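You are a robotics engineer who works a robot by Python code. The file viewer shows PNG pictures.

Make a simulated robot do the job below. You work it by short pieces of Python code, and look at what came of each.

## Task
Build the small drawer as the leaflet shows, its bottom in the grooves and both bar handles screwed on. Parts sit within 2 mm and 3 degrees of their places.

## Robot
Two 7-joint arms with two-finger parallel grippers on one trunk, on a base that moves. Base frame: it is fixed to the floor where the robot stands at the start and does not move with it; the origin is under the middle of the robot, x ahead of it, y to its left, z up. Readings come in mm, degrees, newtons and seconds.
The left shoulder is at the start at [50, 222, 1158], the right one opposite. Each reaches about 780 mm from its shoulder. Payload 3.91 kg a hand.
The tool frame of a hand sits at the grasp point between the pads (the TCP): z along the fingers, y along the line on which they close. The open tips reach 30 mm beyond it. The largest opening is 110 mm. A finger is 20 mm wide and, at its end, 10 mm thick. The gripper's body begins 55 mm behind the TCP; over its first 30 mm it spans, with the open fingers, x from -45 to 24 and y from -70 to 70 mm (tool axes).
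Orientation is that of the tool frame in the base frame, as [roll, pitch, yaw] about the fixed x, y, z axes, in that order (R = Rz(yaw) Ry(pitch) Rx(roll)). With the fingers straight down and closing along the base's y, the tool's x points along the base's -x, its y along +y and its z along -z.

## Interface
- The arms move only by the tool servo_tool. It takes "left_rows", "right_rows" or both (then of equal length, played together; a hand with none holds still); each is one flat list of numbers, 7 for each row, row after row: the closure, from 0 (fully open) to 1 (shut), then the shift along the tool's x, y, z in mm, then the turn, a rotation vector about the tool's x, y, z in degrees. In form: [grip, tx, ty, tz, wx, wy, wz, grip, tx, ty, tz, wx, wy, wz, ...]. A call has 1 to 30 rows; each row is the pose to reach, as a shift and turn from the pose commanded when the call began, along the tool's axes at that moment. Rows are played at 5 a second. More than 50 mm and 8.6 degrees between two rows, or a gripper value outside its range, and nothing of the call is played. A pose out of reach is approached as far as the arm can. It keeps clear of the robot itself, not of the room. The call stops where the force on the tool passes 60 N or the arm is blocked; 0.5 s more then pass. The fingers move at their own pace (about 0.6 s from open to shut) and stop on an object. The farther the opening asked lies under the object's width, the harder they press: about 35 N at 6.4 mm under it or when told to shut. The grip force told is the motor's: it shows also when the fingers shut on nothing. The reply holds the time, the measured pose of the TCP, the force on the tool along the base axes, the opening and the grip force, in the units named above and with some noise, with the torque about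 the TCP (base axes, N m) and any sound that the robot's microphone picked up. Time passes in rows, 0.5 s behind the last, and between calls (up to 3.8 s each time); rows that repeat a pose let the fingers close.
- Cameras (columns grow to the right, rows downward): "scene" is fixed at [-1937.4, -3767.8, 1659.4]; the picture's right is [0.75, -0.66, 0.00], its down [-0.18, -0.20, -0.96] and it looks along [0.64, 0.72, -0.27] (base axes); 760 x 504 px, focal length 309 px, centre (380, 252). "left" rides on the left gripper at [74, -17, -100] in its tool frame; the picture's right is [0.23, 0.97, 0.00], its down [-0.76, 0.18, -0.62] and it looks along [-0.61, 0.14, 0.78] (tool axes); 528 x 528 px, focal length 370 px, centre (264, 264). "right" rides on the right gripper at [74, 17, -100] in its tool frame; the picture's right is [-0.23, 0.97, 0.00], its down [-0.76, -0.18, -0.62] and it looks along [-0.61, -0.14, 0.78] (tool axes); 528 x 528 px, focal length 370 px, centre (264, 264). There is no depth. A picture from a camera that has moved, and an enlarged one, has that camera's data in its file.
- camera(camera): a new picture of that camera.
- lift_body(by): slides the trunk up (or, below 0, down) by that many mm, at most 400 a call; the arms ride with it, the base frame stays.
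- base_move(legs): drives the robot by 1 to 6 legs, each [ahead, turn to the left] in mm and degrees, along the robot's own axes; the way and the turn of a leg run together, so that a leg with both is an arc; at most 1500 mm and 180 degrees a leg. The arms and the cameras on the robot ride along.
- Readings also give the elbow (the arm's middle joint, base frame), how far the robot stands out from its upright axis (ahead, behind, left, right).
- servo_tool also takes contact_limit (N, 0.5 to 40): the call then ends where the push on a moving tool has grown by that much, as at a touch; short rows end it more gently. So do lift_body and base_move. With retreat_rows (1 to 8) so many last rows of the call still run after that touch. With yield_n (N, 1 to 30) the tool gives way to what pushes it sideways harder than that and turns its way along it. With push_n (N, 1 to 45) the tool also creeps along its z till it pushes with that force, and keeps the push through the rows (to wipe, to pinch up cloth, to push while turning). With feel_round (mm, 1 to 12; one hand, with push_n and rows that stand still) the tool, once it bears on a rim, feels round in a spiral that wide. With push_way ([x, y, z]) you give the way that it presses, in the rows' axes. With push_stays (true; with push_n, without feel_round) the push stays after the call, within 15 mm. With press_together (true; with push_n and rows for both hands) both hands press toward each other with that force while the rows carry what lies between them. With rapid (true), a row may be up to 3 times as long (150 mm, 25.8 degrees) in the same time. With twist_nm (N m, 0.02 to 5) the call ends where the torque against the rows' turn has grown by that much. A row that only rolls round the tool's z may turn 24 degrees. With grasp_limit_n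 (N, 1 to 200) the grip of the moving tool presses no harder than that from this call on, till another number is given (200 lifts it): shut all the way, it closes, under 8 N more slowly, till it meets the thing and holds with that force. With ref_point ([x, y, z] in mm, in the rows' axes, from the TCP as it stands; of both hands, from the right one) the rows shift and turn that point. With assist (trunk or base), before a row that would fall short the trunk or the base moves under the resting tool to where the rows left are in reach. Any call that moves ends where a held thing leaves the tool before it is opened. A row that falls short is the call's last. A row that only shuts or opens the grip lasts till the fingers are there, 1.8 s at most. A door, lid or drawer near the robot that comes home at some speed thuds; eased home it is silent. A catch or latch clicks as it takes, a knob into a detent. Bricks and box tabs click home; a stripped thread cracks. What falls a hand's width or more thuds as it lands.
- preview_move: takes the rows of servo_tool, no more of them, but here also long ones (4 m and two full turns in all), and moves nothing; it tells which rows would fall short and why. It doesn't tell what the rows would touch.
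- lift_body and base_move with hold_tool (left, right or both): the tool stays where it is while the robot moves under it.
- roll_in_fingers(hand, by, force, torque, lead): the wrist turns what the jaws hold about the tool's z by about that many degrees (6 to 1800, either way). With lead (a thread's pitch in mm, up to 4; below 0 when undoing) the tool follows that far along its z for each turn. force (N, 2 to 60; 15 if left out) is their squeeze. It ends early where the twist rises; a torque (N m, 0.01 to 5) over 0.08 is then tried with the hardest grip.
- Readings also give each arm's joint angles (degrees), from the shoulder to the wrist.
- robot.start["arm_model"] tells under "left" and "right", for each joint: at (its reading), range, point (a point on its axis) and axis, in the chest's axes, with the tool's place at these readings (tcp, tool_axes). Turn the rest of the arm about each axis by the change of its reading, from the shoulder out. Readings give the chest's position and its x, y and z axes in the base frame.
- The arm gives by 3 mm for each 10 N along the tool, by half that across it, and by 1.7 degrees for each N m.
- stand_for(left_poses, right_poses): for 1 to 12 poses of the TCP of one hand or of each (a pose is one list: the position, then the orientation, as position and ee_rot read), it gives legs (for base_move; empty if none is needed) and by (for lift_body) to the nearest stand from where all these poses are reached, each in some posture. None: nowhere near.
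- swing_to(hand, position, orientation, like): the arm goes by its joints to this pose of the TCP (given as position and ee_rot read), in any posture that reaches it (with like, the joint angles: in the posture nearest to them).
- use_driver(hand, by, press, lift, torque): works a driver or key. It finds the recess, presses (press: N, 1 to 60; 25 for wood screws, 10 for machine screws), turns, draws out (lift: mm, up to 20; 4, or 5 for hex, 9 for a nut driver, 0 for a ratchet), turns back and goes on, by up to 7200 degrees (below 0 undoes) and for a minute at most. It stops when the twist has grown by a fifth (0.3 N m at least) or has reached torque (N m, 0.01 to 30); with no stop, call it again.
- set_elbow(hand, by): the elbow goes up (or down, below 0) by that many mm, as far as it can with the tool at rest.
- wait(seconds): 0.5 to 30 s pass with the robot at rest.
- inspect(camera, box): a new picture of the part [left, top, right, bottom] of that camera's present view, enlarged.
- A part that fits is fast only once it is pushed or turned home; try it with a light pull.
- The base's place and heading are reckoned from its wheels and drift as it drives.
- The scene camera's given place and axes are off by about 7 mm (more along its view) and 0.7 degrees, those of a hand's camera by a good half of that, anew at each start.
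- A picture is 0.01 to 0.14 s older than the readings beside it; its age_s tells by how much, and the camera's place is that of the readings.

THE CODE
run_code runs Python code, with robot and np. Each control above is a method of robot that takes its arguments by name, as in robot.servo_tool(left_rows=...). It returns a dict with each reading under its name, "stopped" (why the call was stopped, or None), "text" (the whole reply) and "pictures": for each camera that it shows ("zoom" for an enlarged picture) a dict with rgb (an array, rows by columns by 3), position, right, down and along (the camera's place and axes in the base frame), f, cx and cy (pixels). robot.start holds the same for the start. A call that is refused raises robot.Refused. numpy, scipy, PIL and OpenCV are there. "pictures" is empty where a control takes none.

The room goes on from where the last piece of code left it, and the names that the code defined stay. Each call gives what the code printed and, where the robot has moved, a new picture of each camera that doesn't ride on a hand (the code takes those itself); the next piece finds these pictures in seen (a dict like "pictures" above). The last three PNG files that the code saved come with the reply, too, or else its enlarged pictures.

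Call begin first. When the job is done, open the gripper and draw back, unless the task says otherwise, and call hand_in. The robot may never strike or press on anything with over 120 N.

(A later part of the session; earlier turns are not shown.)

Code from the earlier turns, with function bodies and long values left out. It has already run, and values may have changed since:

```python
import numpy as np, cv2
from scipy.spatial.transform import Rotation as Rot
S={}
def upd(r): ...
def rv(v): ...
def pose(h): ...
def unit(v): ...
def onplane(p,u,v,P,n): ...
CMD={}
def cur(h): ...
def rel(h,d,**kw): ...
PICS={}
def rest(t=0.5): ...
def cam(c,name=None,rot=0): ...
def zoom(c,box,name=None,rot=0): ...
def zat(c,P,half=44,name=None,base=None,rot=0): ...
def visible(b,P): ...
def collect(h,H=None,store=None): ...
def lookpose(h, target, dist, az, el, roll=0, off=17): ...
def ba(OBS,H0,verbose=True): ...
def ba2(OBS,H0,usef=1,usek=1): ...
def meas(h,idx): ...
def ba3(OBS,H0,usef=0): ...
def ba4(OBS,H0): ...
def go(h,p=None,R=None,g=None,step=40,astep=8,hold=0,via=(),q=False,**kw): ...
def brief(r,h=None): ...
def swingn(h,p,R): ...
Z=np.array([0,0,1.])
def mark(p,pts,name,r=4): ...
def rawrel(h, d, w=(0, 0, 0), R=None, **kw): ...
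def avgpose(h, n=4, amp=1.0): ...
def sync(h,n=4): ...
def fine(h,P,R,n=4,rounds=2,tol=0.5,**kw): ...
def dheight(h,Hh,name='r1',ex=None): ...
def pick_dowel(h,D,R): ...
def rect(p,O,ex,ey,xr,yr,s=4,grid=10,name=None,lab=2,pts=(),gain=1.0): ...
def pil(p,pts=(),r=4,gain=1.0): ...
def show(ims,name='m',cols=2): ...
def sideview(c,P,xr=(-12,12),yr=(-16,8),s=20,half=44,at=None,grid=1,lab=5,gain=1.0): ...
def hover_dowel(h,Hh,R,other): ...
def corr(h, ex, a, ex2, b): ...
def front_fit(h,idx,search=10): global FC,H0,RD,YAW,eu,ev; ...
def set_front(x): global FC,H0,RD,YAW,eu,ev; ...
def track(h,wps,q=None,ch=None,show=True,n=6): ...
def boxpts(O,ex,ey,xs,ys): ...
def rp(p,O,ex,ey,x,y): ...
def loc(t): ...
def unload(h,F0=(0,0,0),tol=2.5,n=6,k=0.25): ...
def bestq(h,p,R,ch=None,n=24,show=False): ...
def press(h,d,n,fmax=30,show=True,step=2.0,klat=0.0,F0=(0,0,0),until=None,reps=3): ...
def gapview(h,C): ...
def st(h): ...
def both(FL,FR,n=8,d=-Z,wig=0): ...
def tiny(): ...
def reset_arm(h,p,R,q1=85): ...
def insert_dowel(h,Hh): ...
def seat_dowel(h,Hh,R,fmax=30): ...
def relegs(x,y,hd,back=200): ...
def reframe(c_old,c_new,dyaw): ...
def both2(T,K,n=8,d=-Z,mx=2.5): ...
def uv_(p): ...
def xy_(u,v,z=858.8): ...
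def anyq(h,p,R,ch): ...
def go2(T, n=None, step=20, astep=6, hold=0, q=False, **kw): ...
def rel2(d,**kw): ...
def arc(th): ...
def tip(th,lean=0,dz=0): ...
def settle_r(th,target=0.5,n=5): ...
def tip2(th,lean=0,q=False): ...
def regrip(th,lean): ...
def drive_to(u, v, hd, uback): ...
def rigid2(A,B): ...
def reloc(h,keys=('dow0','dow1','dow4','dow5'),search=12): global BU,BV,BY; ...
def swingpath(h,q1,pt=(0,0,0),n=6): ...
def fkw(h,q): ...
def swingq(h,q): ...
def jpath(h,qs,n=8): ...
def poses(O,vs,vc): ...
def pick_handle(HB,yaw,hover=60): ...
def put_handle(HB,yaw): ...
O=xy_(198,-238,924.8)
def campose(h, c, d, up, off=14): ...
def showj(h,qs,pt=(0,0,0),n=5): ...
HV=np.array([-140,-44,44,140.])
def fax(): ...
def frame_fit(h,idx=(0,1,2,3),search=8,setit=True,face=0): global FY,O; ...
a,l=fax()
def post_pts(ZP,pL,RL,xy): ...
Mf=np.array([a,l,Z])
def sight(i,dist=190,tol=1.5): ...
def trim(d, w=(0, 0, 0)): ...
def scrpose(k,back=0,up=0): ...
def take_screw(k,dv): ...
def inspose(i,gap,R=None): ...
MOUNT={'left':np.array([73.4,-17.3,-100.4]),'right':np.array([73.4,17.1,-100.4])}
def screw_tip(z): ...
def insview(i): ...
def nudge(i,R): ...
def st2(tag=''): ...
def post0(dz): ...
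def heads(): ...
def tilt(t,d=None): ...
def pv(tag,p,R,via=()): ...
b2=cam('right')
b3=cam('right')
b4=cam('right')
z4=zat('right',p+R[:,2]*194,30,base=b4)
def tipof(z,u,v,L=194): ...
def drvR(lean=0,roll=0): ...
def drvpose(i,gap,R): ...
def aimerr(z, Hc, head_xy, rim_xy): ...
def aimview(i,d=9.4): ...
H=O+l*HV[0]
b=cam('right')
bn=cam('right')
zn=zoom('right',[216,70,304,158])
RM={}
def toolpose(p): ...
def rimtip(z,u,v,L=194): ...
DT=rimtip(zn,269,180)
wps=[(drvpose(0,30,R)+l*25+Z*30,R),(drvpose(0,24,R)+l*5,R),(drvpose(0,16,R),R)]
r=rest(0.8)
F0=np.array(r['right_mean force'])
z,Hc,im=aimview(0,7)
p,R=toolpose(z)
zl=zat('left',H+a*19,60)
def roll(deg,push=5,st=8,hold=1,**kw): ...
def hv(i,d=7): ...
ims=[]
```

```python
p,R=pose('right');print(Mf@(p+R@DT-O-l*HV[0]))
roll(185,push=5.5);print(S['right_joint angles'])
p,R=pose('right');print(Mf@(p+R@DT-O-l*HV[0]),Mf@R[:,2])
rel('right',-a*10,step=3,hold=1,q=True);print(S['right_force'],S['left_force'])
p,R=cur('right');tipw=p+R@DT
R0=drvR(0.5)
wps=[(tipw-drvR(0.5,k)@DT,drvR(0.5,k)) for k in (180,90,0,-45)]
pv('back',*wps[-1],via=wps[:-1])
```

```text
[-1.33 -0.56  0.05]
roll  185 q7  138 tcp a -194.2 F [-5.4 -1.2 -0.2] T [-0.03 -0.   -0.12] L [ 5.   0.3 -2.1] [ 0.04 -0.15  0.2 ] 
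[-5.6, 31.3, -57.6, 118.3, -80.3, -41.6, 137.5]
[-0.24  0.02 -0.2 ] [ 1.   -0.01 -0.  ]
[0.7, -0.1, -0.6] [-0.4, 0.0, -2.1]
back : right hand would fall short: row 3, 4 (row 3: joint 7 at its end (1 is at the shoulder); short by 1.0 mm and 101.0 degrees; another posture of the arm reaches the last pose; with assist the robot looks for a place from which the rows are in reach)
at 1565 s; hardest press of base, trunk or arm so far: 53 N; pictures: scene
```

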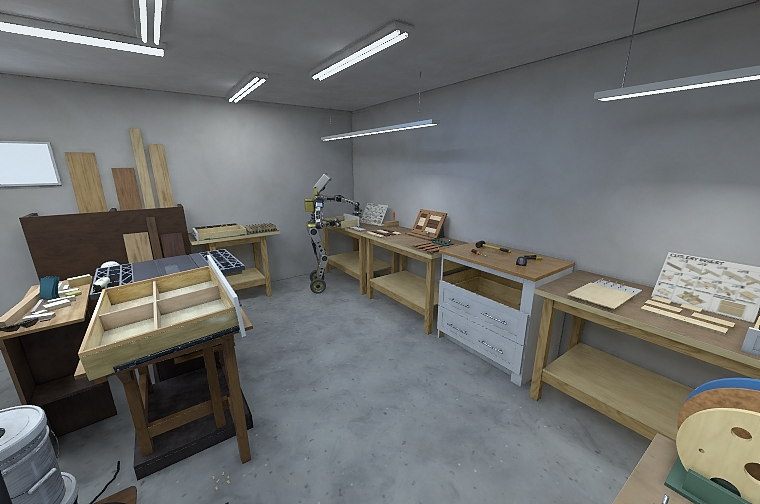

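```python
def backstroke(deg=270):
    for k in range(2):
        n=int(np.ceil(deg/2/8.4));rows=[]
        for j in range(1,n+1): rows+=[1.0,0,0,0,0,0,-deg/2*j/n]
        r=upd(robot.servo_tool(right_rows=rows,ref_point=[float(x) for x in DT]));CMD.pop('right',None)
        if r['stopped'] or 'out of reach' in r['text']: brief(r,'right');raise RuntimeError('back')
backstroke()
rest();p,R=pose('right');print(Mf@(p+R@DT-O-l*HV[0]),S['right_joint angles'])
z,Hc,im=aimview(0);p,R=toolpose(z);print('model tip - nominal head',Mf@(p+R@DT-Hc))
show([pil(z),im])
```

```text
[-8.68 -0.98 -0.13] [11.4, 38.3, -78.5, 118.7, -75.8, -58.1, -127.1]
model tip - nominal head [ 0.72 -0.23  0.33]
at 1573 s; hardest press of base, trunk or arm so far: 53 N; pictures: scene, m.png
```

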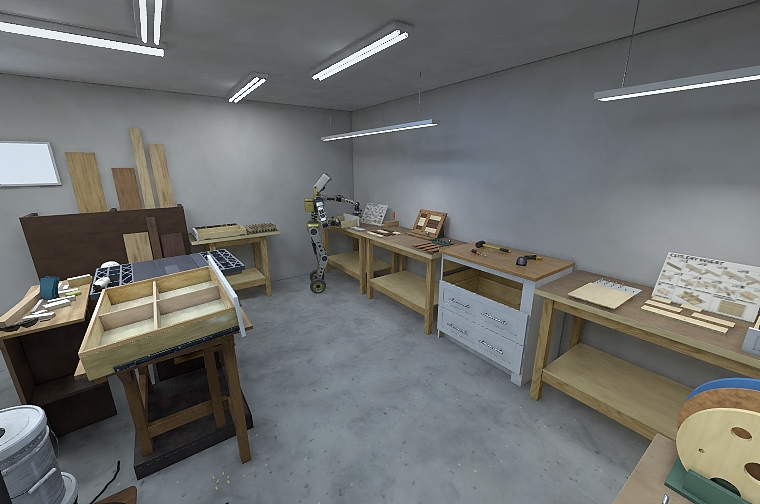

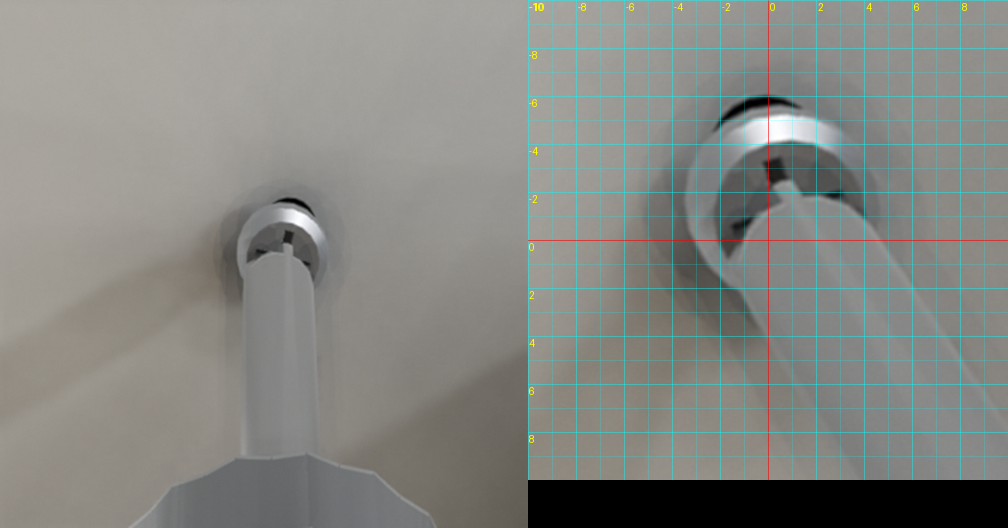

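```python
DT[2]=191.0
def tz(d,n=2,hold=1):
    rows=[]
    for k in list(range(1,n+1))+[n]*hold: rows+=[1.0,0,0,float(d*k/n),0,0,0]
    r=upd(robot.servo_tool(right_rows=rows));CMD.pop('right',None);return r
def tipdepth(i):
    p,R=pose('right');return Mf@(p+R@DT-O-l*HV[i])
def stroke(i,push=5.5,deg=270,out=10,tw=None):
    tz(out-5,3,0)
    roll(0.01,push=push,hold=5)
    kw={} if tw is None else {'twist_nm':tw}
    r=roll(deg/2,push=push,hold=0,**kw)
    if not r['stopped']: r=roll(deg/2,push=push,**kw)
    print('   tip',tipdepth(i).round(1))
    if r['stopped']: return False
    tz(-out,3);backstroke(deg);return True
ims=[]
for k in range(3):
    stroke(0);rest();ims.append(hv(0,8.5))
show(ims,cols=4)
```

```text
roll    0 q7 -127 tcp a -194.1 F [-5.   0.  -0.4] T [-0.    0.01 -0.1 ] L [ 4.1  1.  -1.2] [ 0.06 -0.15  0.21] 
roll  135 q7    5 tcp a -193.9 F [-4.7 -0.2 -0.8] T [ 0.02 -0.13 -0.11] L [ 5.3  0.7 -1.9] [ 0.04 -0.16  0.23] 
roll  135 q7  136 tcp a -192.8 F [-4.1 -1.3 -0.8] T [-0.03 -0.06 -0.21] L [ 5.5  1.5 -1. ] [ 0.05 -0.14  0.17] 
   tip [-1.9  0.1 -0.5]
roll    0 q7 -128 tcp a -194.9 F [-3.8 -1.3 -0.1] T [ 0.    0.07 -0.11] L [ 5.   1.  -1.5] [ 0.01 -0.13  0.22] 
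roll  135 q7    4 tcp a -193.9 F [-5.1 -0.5 -0.2] T [-0.02 -0.09 -0.07] L [ 5.8 -0.  -1.8] [ 0.02 -0.18  0.23] 
roll  135 q7  136 tcp a -193.7 F [-6.3 -0.8 -0.1] T [ 0.01 -0.02 -0.21] L [ 4.8  0.1 -1.4] [ 0.08 -0.16  0.24] 
   tip [-2.8 -1.2 -1.5]
roll    0 q7 -129 tcp a -191.0 F [-5.2 -0.4 -0.7] T [-0.01  0.05  0.  ] L [ 1.8  0.5 -1.9] [ 0.04 -0.07  0.14] 
roll  135 q7    4 tcp a -189.1 F [-5.5  0.3  0.9] T [-0.   -0.25 -0.1 ] L [ 4.1 -0.  -1.9] [ 0.02 -0.14  0.11] 
roll  135 q7  134 tcp a -188.4 F [-5.8  0.3 -1. ] T [0.02 0.14 0.03] L [ 5.5 -0.2 -1.5] [ 0.02 -0.18  0.15] ['the right forearm leant on something, up to 10 N']
   tip [ 2.6 -0.8 -2.5]
at 1631 s; hardest press of base, trunk or arm so far: 53 N; pictures: scene, m.png
```

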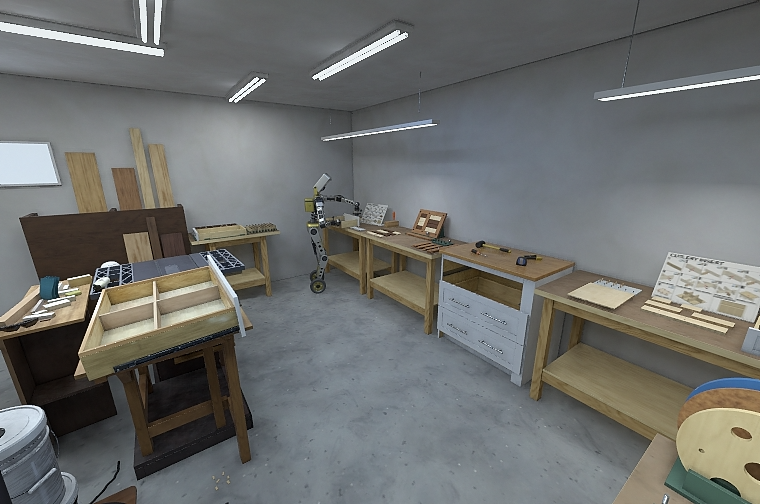

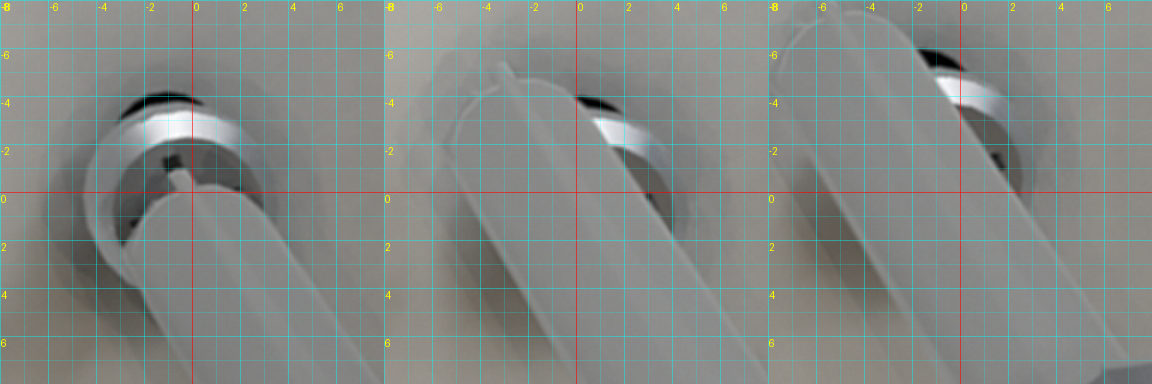

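```python
tz(-10,3);rest();bn=cam('right');zn=zoom('right',[216,60,304,148]);zn2=zoom('right',[200,170,330,300])
print(S['right_joint angles'],S['right_elbow'],S['right_gripper_width'],S['left_force'],S['left_torque'])
zl=zat('left',O+l*HV[0]+a*19,60)
zs=zoom('scene',[290,165,400,275])
show([bn,zn,zn2,cam('left'),pil(zl,gain=1.3),zs],cols=3)
```

```text
[3.1, 37.4, -69.8, 119.8, -78.3, -51.8, -128.9] [-25.8, -543.9, 970.1] 30.5 [2.1, -1.3, -0.2] [-0.04, -0.05, 0.1]
at 1633 s; hardest press of base, trunk or arm so far: 53 N; pictures: scene, m.png
```

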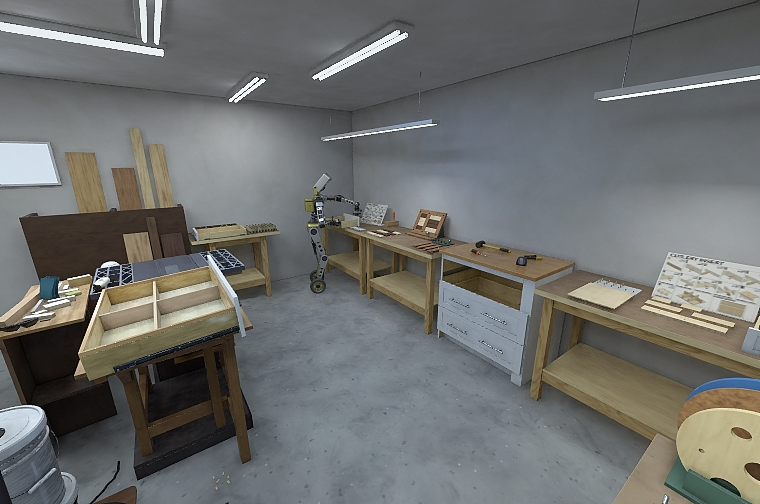

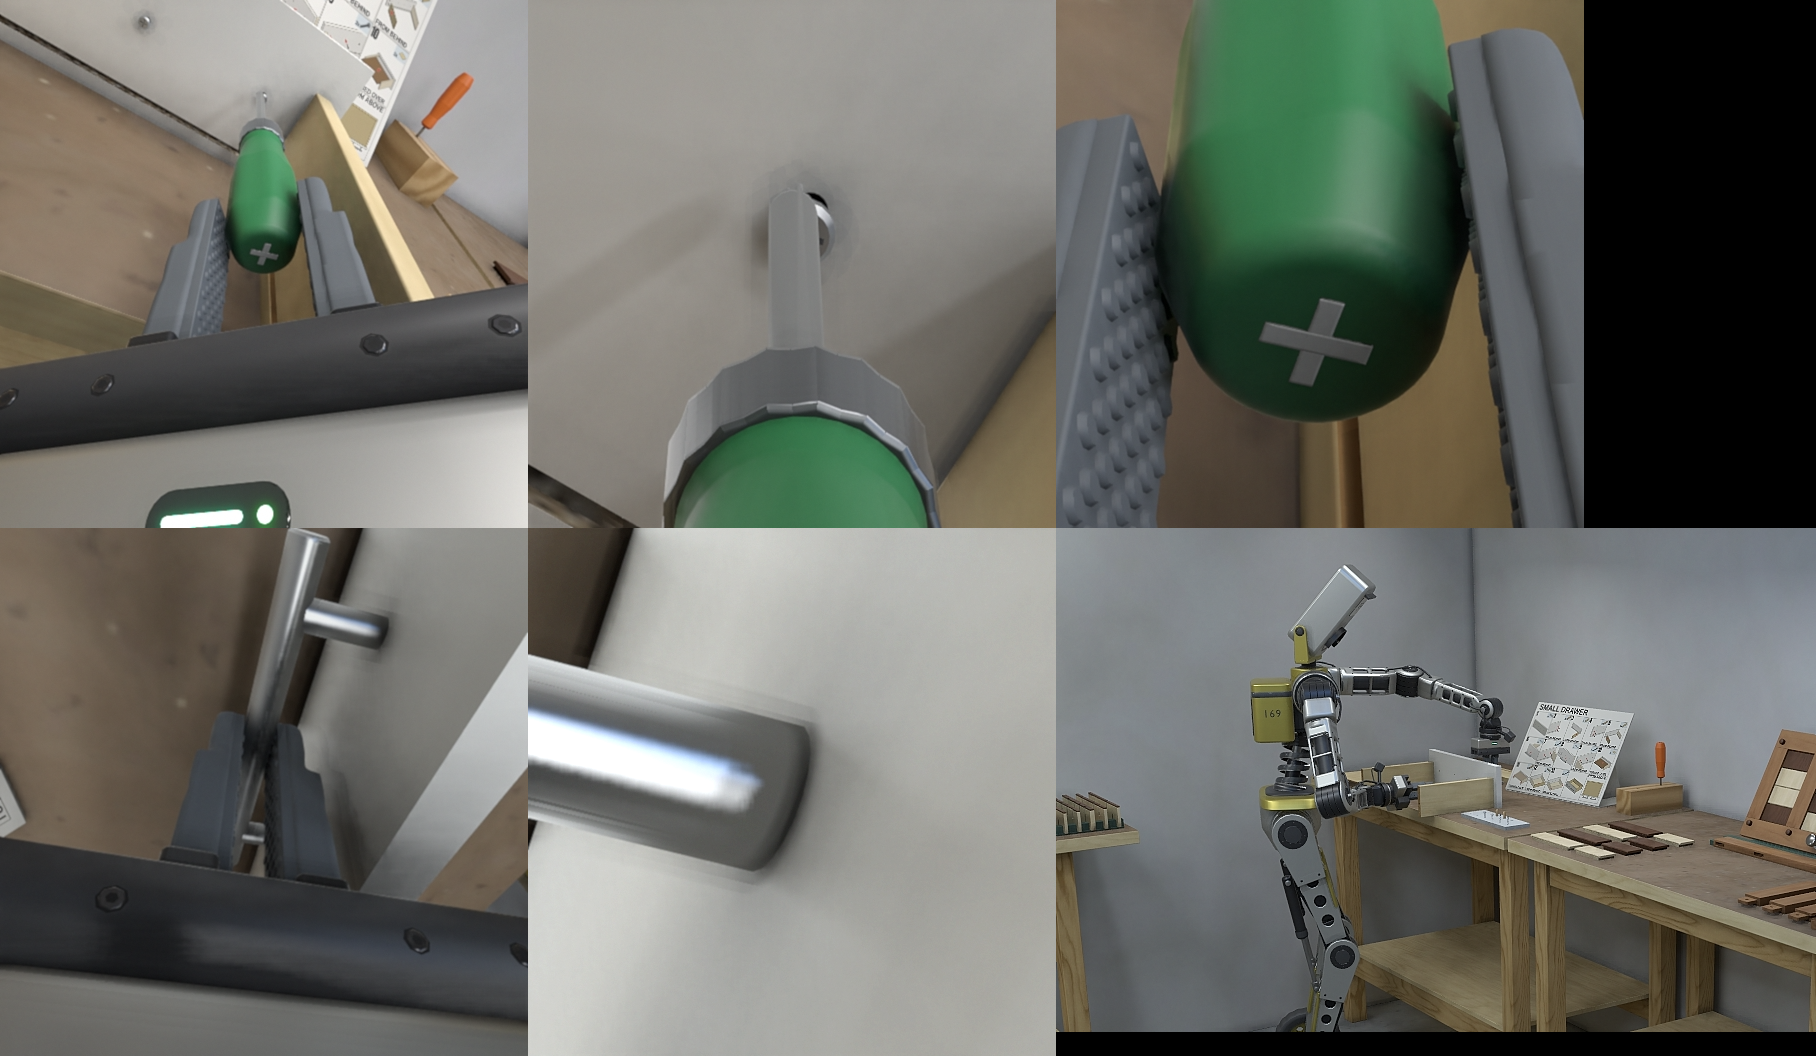

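```python
def rimtip(z,u,v,L=191):
    p,R=toolpose(z);X=onplane(z,u,v,p+R[:,2]*(L-7),R[:,2]);t=R.T@(X-p)-3*unit([74,17,0]);t[2]=L;return t
DT=rimtip(zn,794-528,189);print(DT)
R=tilt(18);P=O+l*(-100)-a*34+Z*22-R@DT
via=[(cur('right')[0]+l*20,drvR(0))]
pv('look',P,R,via=via)
go('right',P,R,via=via,q=True,step=20,astep=6)
B=heads();frame_fit('right',idx=(2,3),setit=False);show(B+[cam('right')],cols=3);print(S['right_joint angles'],S['left_force'])
```

```text
[  6.56  -0.14 191.  ]
look : every row is in reach
frame 2 holes [ 588.87 -260.14  925.79   -6.08] sd [0.23 0.1  0.1  0.04] uv [ 197.9  -243.57] res 0.1
[8.7, 28.2, -70.7, 140.5, -40.7, -72.1, -124.8] [1.7, 0.1, -1.2]
at 1637 s; hardest press of base, trunk or arm so far: 53 N; pictures: scene, m.png
```

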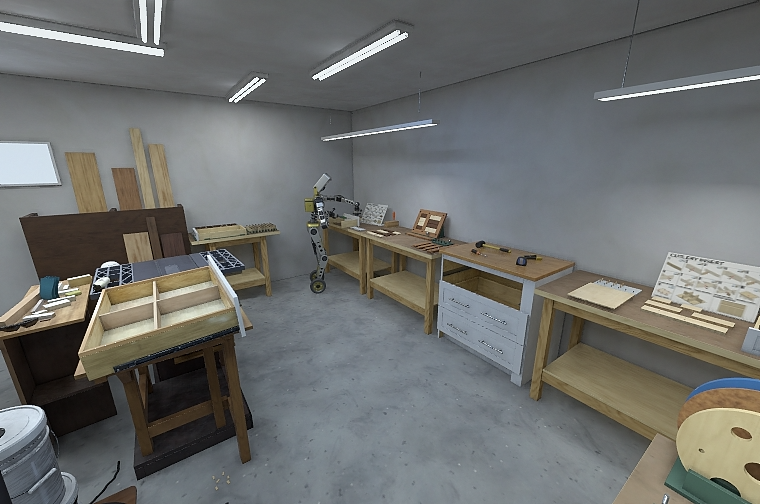

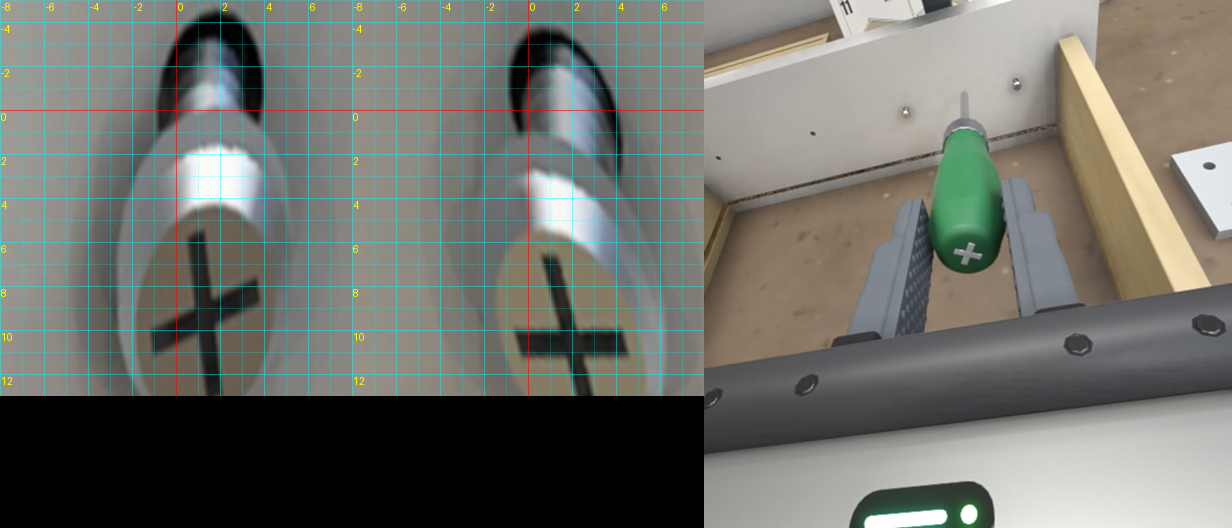

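```python
O=O-l*1.0+Z*0.3
R=drvR(1.0)
wps=[(drvpose(0,30,R)+l*25+Z*20,R),(drvpose(0,26,R)+l*5,R),(drvpose(0,22,R),R)]
go('right',*wps[2],via=wps[:2],step=12,astep=5,q=True,hold=1)
def findcross(z,H,r=5):
    # dark cross on the head: correlate a cross template over position and turn
    s=12;im=np.asarray(rect(z,H,-l,-Z,(-9,9),(-9,9),s,0)).astype(np.float32).mean(2);best=None
    n=int(3.0*s);yy,xx=np.mgrid[-n:n+1,-n:n+1]/s;disk=(np.hypot(xx,yy)<2.9)
    for th in range(0,90,5):
        c,sn=np.cos(np.radians(th)),np.sin(np.radians(th));u=xx*c+yy*sn;v=-xx*sn+yy*c
        m=((abs(u)<0.36)&(abs(v)<2.4))|((abs(v)<0.36)&(abs(u)<2.4))
        T=np.where(m,-1.0,0.0).astype(np.float32);T[disk]-=T[disk].mean();T[~disk]=0
        res=cv2.matchTemplate(im,T,cv2.TM_CCOEFF_NORMED);_,mx,_,lc=cv2.minMaxLoc(res)
        if best is None or mx>best[0]: best=(mx,(lc[0]+n+.5)/s-9,(lc[1]+n+.5)/s-9,th)
    return best
def aim(i,d=8.5):
    rest();H=O+l*HV[i]-a*d;z=zat('right',H,30);q_,x_,y_,th=findcross(z,H);Hd=H-l*x_-Z*y_
    p,R=toolpose(z);e=Mf@(p+R@DT-Hd);print('cross %.2f at %.1f %.1f turn %d; tip - head'%(q_,x_,y_,th),e.round(2))
    return e,rect(z,H,-l,-Z,(-8,8),(-8,8),24,1,lab=2),q_,th
e,im,q_,th=aim(0);show([im])
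```

```text
cross 0.55 at -0.2 1.1 turn 70; tip - head [-13.39  -1.26   0.02]
at 1640 s; hardest press of base, trunk or arm so far: 53 N; pictures: scene, m.png
```

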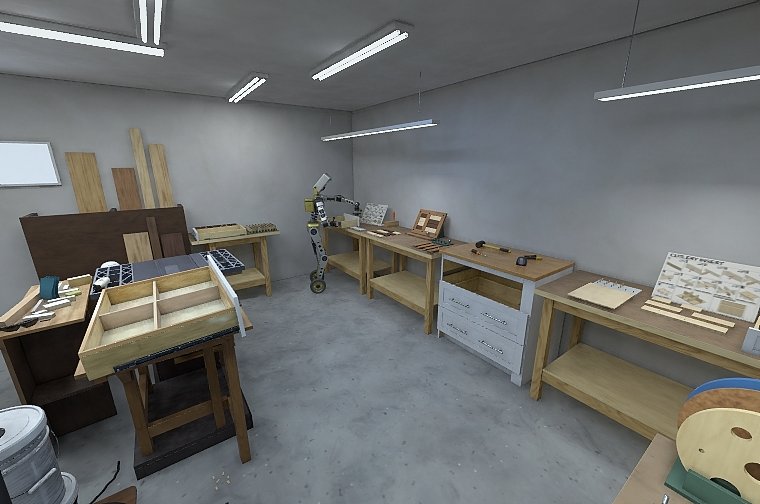

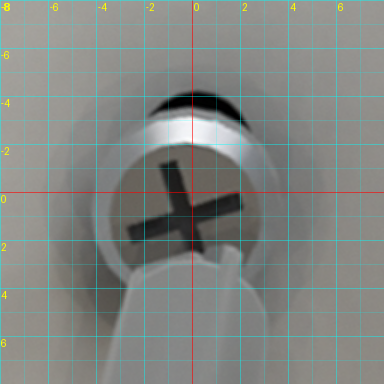

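```python
def rolltip(deg):
    p,R=cur('right');t=p+R@DT;n=int(np.ceil(abs(deg)/8));w=[(t-R@rv([0,0,deg*k/n])@DT,R@rv([0,0,deg*k/n])) for k in range(1,n+1)]
    return go('right',*w[-1],via=w[:-1],q=True,hold=1)
rolltip(-46)
e,im,q_,th=aim(0);ims=[im]
rel('right',-e[1]*l-e[2]*Z+a*(-e[0]-3),q=True,step=5,hold=1)
r=rest(0.8);F0=np.array(r['right_mean force'])
log=press('right',a,9,fmax=3.5,step=1.2,F0=F0,show=False);print(np.round(log,1).tolist(),tipdepth(0),S['right_torque'])
ims.append(hv(0))
p,R=cur('right');print(Mf@R[:,0])
show(ims,cols=4)
```

```text
cross 0.65 at 0.9 0.3 turn 70; tip - head [-14.8   -0.6   -0.13]
[[-1.1, 0.8], [0.9, -1.2], [1.5, -0.6], [4.5, 0.2], [4.3, 2.3], [5.8, 2.8], [6.6, 4.2]] [-2.48  1.52 -0.75] [0.03, 0.13, 0.05]
[0.01 0.72 0.69]
at 1649 s; hardest press of base, trunk or arm so far: 53 N; pictures: scene, m.png
```

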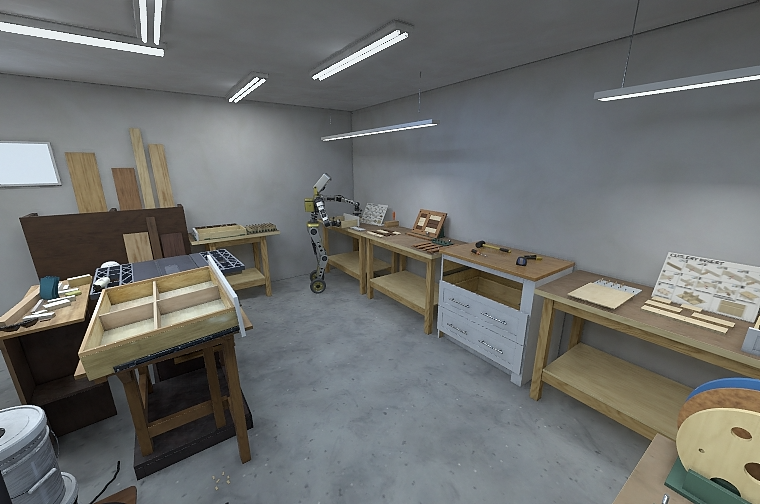

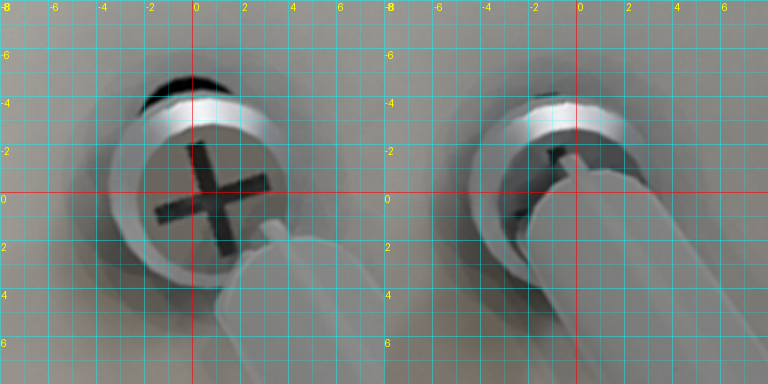

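```python
def tipnow(i,d=6):
    # tip in the tool frame from the shaft's picture: centre line of the shaft and its rim
    z=zoom('right',[216,60,304,148]);return z
p,R=cur('right')
go('right',p+R[:,0]*8.0,R,step=1.5,hold=2);go('right',p+R[:,0]*6.8,R,step=1.5,hold=3)
rest();zt=tipnow(0);ims=[pil(zt)]
DT=np.array([0.0,-0.3,191])
roll(40,push=5);ims.append(hv(0))
roll(-40,push=5);ims.append(hv(0))
show(ims,cols=4)
```

```text
R [381.4, -374.0, 924.6] [90.0, -43.9, 82.0] F [-3.6, -0.3, -2.7] T [0.05, 0.32, -0.14] w 30.5 g 34.7
R [381.6, -372.9, 923.1] [89.8, -43.8, 82.3] F [-5.1, -0.4, -2.6] T [0.04, 0.28, -0.07] w 30.5 g 35.1
roll   40 q7  -89 tcp a -192.8 F [-5.  -0.3 -3. ] T [-0.03  0.28  0.04] L [ 5.  -0.4  0.2] [-0.09 -0.08  0.29] 
roll  -40 q7 -128 tcp a -192.9 F [-4.5 -0.8 -1.2] T [ 0.    0.23 -0.11] L [ 5.1  0.8 -1.3] [-0.04 -0.09  0.22]
at 1655 s; hardest press of base, trunk or arm so far: 53 N; pictures: scene, m.png
```

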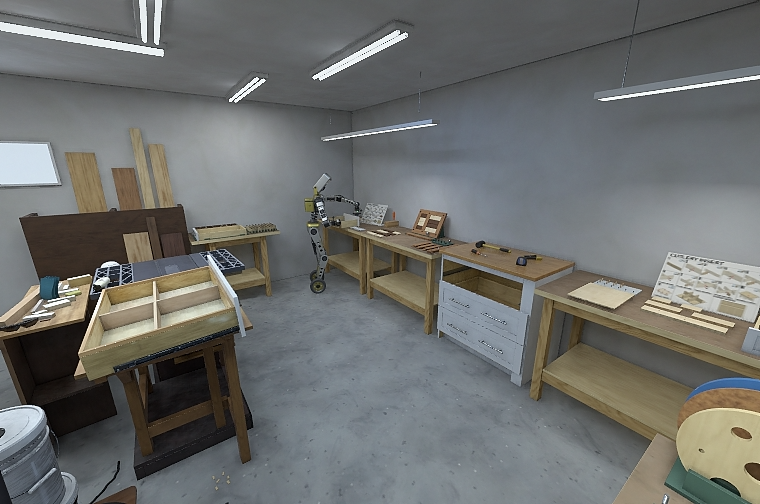

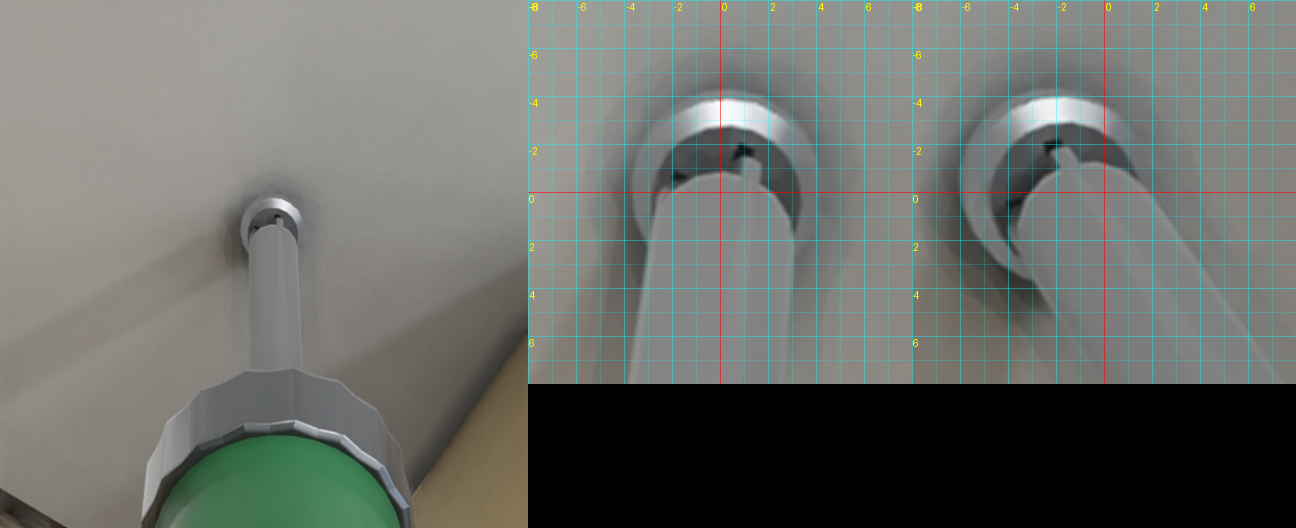

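```python
TG=[0.075]
def sideload(r=None,n=1):
    Ts=[np.array(r['right_torque'])] if r else []
    for k in range(n): Ts.append(np.array(rest(0.5)['right_torque']))
    R=pose('right')[1];zt=R[:,2];T=np.mean(Ts,0)-TG[0]*np.cross(Z,zt)
    return np.cross(T,zt)/(DT[2]/1000),T@zt
def drow(d=(0,0,0),w=(0,0,0),n=1,hold=1,**kw):
    # shift d and turn w (base axes) of the tip point
    R=pose('right')[1];dt=R.T@np.array(d,float);wt=R.T@np.array(w,float);rows=[]
    for k in list(range(1,n+1))+[n]*hold: rows+=[1.0]+[float(x) for x in dt*k/n]+[float(x) for x in wt*k/n]
    r=upd(robot.servo_tool(right_rows=rows,ref_point=[float(x) for x in DT],**kw));CMD.pop('right',None)
    if r['stopped'] or any(k in r['text'] for k in ('leant','reach','sound','slid')): brief(r,'right')
    return r
def null(n=3,gain=1.8,tol=0.2,show=True):
    tot=np.zeros(3);r=None
    for k in range(n):
        F,tw=sideload(r)
        if show: print('     side',(Mf@F).round(2),'twist %.2f'%tw)
        if np.linalg.norm(F)<tol: break
        d=F*gain;d*=min(1,2.0/np.linalg.norm(d));r=drow(d);tot+=d
    return tot
print(null(5));p,R=pose('right');print('z in frame',Mf@R[:,2])
zt=tipnow(0);show([zt])
```

```text
side [-0.02 -0.79 -1.04] twist 0.01
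     side [0.   0.21 0.05] twist 0.01
     side [-0.01 -0.42 -0.2 ] twist 0.02
     side [0.01 0.31 0.04] twist 0.01
     side [-0.    0.03  0.23] twist 0.01
[-0.14 -0.96 -1.39]
z in frame [ 1.   -0.02  0.01]
at 1661 s; hardest press of base, trunk or arm so far: 53 N; pictures: scene, m.png
```

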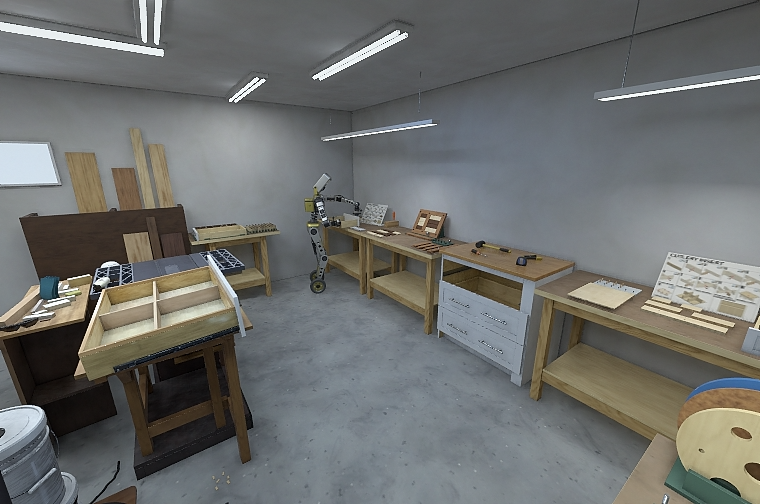

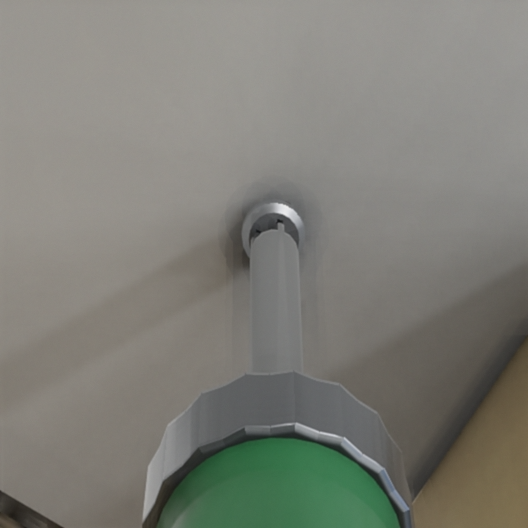

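```python
DT=rimtip(zt,275,229);print(DT)
drow(w=-Z*1.9,n=3);null(3,gain=1.0)
def fwd(i,push,segs=(90,90,90),tw=None):
    for dg in segs:
        kw={} if tw is None else {'twist_nm':tw}
        r=roll(dg,push=push,**kw)
        if r['stopped']: return r
        F,t_=sideload(r,0)
        if np.linalg.norm(F)>0.35:
            d=F*0.9;d*=min(1,1.5/np.linalg.norm(d));drow(d,hold=0)
    return r
r=fwd(0,5);print(tipdepth(0));null(2,gain=1.0)
tz(-16,4);backstroke(270)
e,im,q_,th=aim(0,7.5);zt=tipnow(0);show([im,zt])
```

```text
[  1.88  -0.15 191.  ]
     side [ 0.    0.05 -0.1 ] twist 0.02
roll   90 q7  -41 tcp a -192.6 F [-4.8  0.4 -0.6] T [0.01 0.06 0.06] L [ 6.2 -0.7 -0.7] [-0.03 -0.12  0.3 ] 
roll   90 q7   47 tcp a -192.7 F [-5.5 -0.3 -0.8] T [ 0.02  0.08 -0.01] L [ 6.1  0.2 -1.4] [-0.04 -0.11  0.27] 
roll   90 q7  136 tcp a -192.6 F [-5.7  0.  -0.3] T [-0.03  0.01 -0.02] L [ 4.5 -0.2 -1.5] [-0.02 -0.13  0.3 ] 
[-1.7   0.03 -0.21]
     side [0.01 0.16 0.17] twist 0.01
     side [0.   0.11 0.08] twist -0.01
cross 0.45 at -0.5 1.6 turn 70; tip - head [-9.13  0.68  0.01]
at 1682 s; hardest press of base, trunk or arm so far: 53 N; pictures: scene, m.png
```

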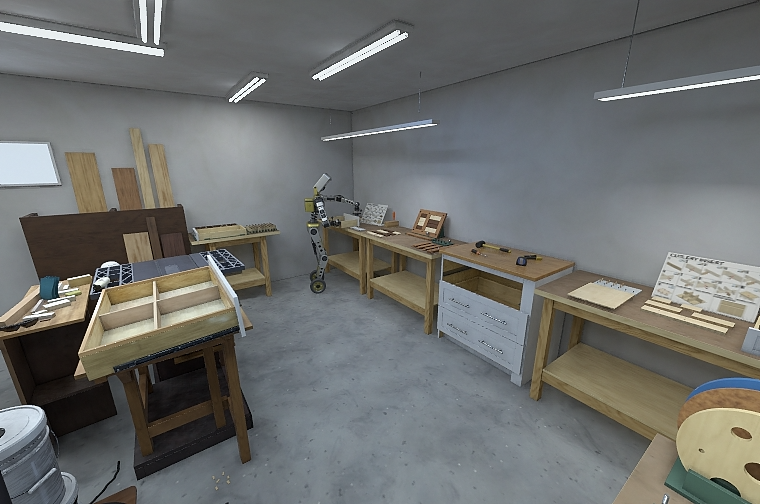

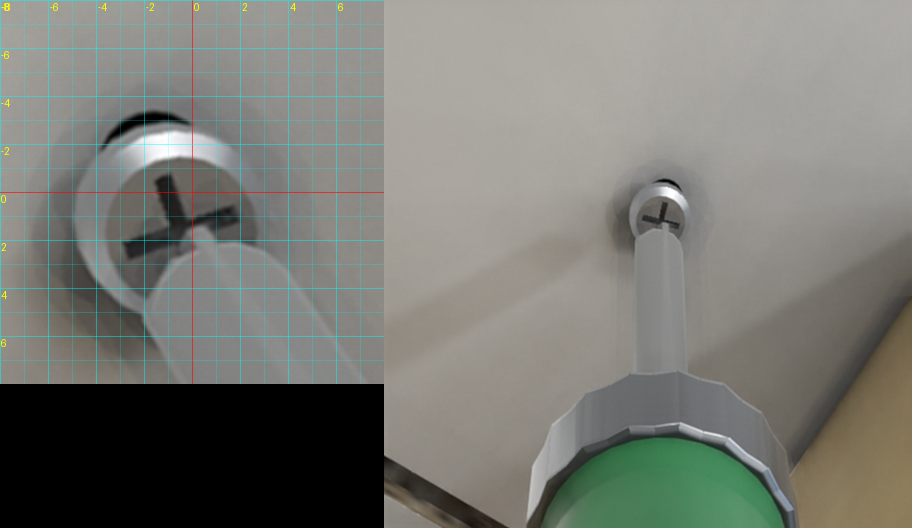

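```python
REF={}
def setref(z): REF['im']=np.asarray(z['rgb']).astype(np.float32)[355:475,130:420].copy();REF['DT']=DT.copy()
def trackDT():
    global DT
    z=tipnow(0);im=np.asarray(z['rgb']).astype(np.float32)
    f=lambda x:cv2.GaussianBlur(x[...,1]-x[...,0],(0,0),1.0)
    res=cv2.matchTemplate(f(im),f(REF['im']),cv2.TM_CCOEFF_NORMED);_,mx,_,lc=cv2.minMaxLoc(res)
    du,dv=lc[0]-130,lc[1]-355
    # the green handle's front edge lies about 90 mm from the butt; the driver pivots near 25 mm
    k=(DT[2]-22)/(88-22)/10.9
    DT=REF['DT']+np.array([(-dv*0.97-du*0.23)*k/0.93,(du*0.97-dv*0.23)*k,0]);return mx,du,dv
setref(zt)
def cycle(i,d,push=5,tw=0.3,segs=(90,90,90),out=17):
    m=trackDT();e,im,q_,th=aim(i,d);print('  DT',DT.round(1),m)
    if q_<0.35 or np.hypot(e[1],e[2])>2.5: print('NO AIM');return 'aim',im
    zt_=pose('right')[1][:,2]
    drow(-e[1]*l-e[2]*Z+a*(-e[0]-1.0),n=3)
    r=roll(0.01,push=push,hold=6);F,t_=sideload(r,1)
    if np.linalg.norm(F)>1.0: print('SIDE',F);return 'side',hv(i)
    if np.linalg.norm(F)>0.3: drow(F*0.9,hold=0)
    im=hv(i,d-2)
    r=fwd(i,push,segs,tw)
    if r['stopped']: return 'tight',im
    null(1,gain=1.0,show=False)
    tz(-out,4);backstroke(sum(segs));return None,im
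ims=[]
for k in range(3):
    s_,im=cycle(0,7.5-0.5*k);ims.append(im)
    if s_: break
print(s_);show(ims+[hv(0,6)],cols=4)
```

```text
cross 0.46 at -0.5 1.7 turn 70; tip - head [-9.24  0.69 -0.  ]
  DT [  1.9  -0.2 191. ] (0.9996500611305237, 0, 0)
roll    0 q7 -128 tcp a -194.5 F [-4.  -0.3 -1.4] T [ 0.03  0.12 -0.03] L [ 4.2  0.7 -1.6] [-0.02 -0.11  0.2 ] 
roll   90 q7  -42 tcp a -193.4 F [-4.3  0.5 -0.9] T [ 0.01  0.1  -0.04] L [ 4.5  0.7 -0.5] [-0.01 -0.13  0.2 ] 
roll   90 q7   46 tcp a -192.5 F [-5.1  0.  -1.7] T [ 0.05  0.12 -0.11] L [ 5.6 -0.7 -1.2] [ 0.   -0.11  0.26] 
roll   90 q7  135 tcp a -191.5 F [-5.6  0.1 -0.7] T [-0.03  0.01 -0.05] L [ 6.4  0.9 -1.9] [ 0.   -0.13  0.26] 
cross 0.58 at -0.4 1.7 turn 70; tip - head [-9.18 -0.01 -0.47]
  DT [  1.9  -0.2 191. ] (0.9991506338119507, 0, 0)
roll    0 q7 -127 tcp a -196.8 F [-4.8 -0.1 -0.3] T [ 0.02  0.04 -0.01] L [ 4.2  0.7 -1.5] [ 0.02 -0.09  0.21] 
roll   90 q7  -40 tcp a -194.4 F [-2.9 -0.  -1.5] T [ 0.03  0.23 -0.06] L [ 3.  -0.4 -0.9] [-0.05  0.    0.1 ] 
roll   90 q7   48 tcp a -191.3 F [-5.3 -0.2 -1.2] T [ 0.02  0.02 -0.05] L [ 6.2  0.3 -1.5] [-0.01 -0.15  0.27] 
roll   90 q7  134 tcp a -191.3 F [-4.7 -0.5 -0.9] T [-0.    0.11 -0.06] L [ 4.5  0.8 -1.5] [ 0.03 -0.11  0.25] 
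cross 0.49 at -0.6 1.4 turn 75; tip - head [-10.07  -0.36   1.26]
  DT [  2.1  -0.1 191. ] (0.998506486415863, 0, -1)
roll    0 q7 -128 tcp a -192.1 F [-4.1  0.2  0.3] T [ 0.01  0.03 -0.05] L [ 4.5  0.1 -0.5] [-0.03 -0.13  0.21] 
roll   90 q7  -41 tcp a -190.7 F [-7.   0.5 -1.3] T [0.02 0.07 0.01] L [ 5.6 -0.6 -1.2] [ 0.01 -0.06  0.2 ] 
roll   90 q7   46 tcp a -191.2 F [-3.9  0.4 -0.6] T [-0.03  0.07 -0.04] L [ 5.4 -0.2 -2.3] [ 0.01 -0.14  0.27] 
roll   90 q7  135 tcp a -192.7 F [-5.3 -0.4 -0.5] T [-0.02  0.04 -0.07] L [ 5.1 -0.5 -0.5] [ 0.02 -0.07  0.17] 
None
at 1753 s; hardest press of base, trunk or arm so far: 53 N; pictures: scene, m.png
```

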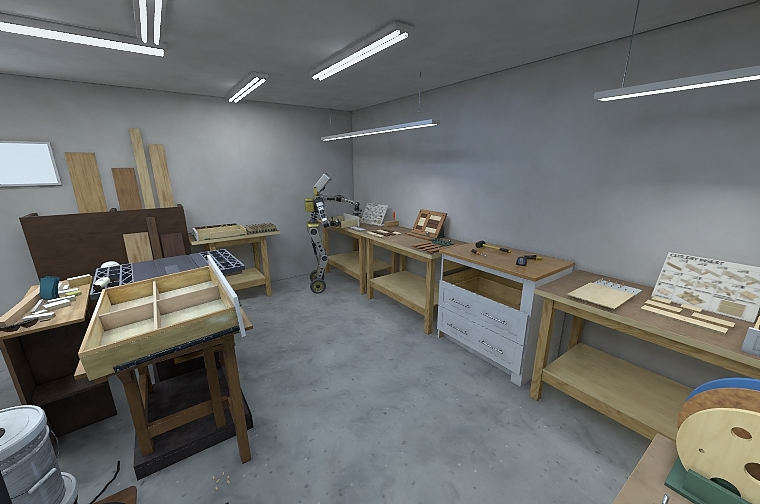

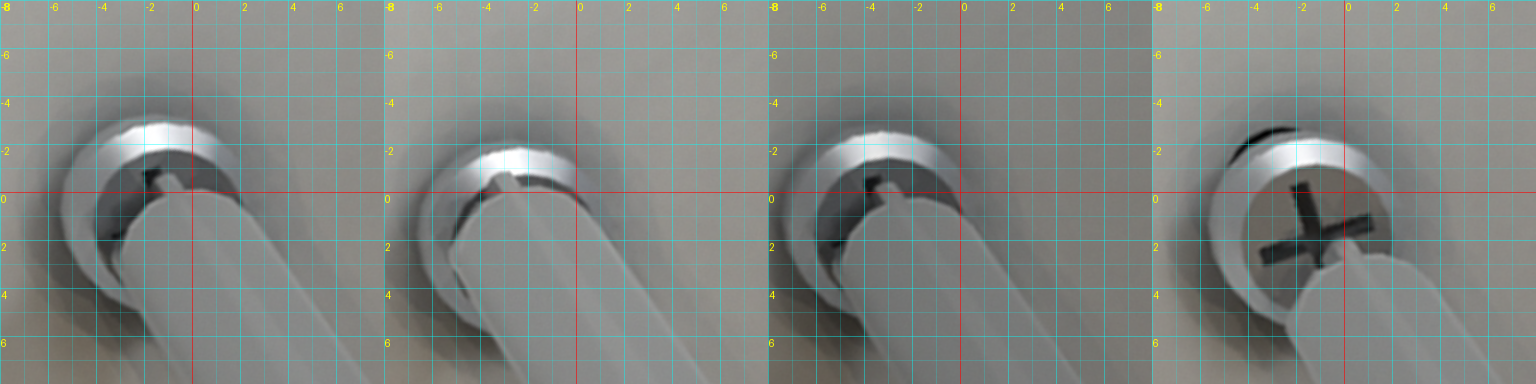

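```python
import io,contextlib
def cycles(i,d,n,**kw):
    ims=[]
    for k in range(n):
        buf=io.StringIO()
        with contextlib.redirect_stdout(buf): s_,im=cycle(i,max(3,d-0.5*k),**kw)
        L_=buf.getvalue().split('\n');ims.append(im)
        odd=[t for t in L_ if any(w in t for w in ('>>','leant','NO ','SIDE','sound','stopped','crack'))]
        rl=[t for t in L_ if t.startswith('roll')]
        print(k,L_[0],'|',' '.join(t.split('tcp a ')[1].split()[0] for t in rl),'| twist',' '.join(t.split(' T [')[1].split()[0] for t in rl),odd or '')
        if s_ or odd: print('\n'.join(L_[1:]));break
    return s_,ims
s_,ims=cycles(0,6,6)
print(s_);show(ims+[hv(0,4)],cols=4)
```

```text
0 cross 0.49 at -2.2 1.5 turn 70; tip - head [-9.9   0.54  0.11] | -191.8 -191.0 -190.6 -192.0 | twist 0.02 0.01 0.01 0.02 
1 cross 0.48 at -1.9 1.5 turn 70; tip - head [-10.68   0.29   0.63] | -192.1 -190.8 -190.3 -192.1 | twist 0.01 0.03 -0.02 0.04 
2 cross 0.47 at 0.6 1.0 turn 70; tip - head [-10.93   0.8    0.48] | -192.5 -191.2 -189.3 -190.6 | twist 0.01 -0. 0.02 0.01 
3 cross 0.65 at -1.5 1.4 turn 75; tip - head [-11.26  -1.03   0.99] | -190.7 -190.4 -190.9 -190.3 | twist 0. 0.01 -0.01 0.02 
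4 cross 0.51 at -0.2 0.5 turn 75; tip - head [-10.68   0.94   0.57] | -191.3 -189.4 -190.5 -188.9 | twist -0.01 0.02 -0.03 -0.18 
5 cross 0.57 at -1.2 0.1 turn 10; tip - head [-10.3   -0.18   1.91] | -190.7 -190.3 -190.6 -189.7 | twist -0.08 -0.02 -0. -0.01 
None
at 1894 s; hardest press of base, trunk or arm so far: 53 N; pictures: scene, m.png
```

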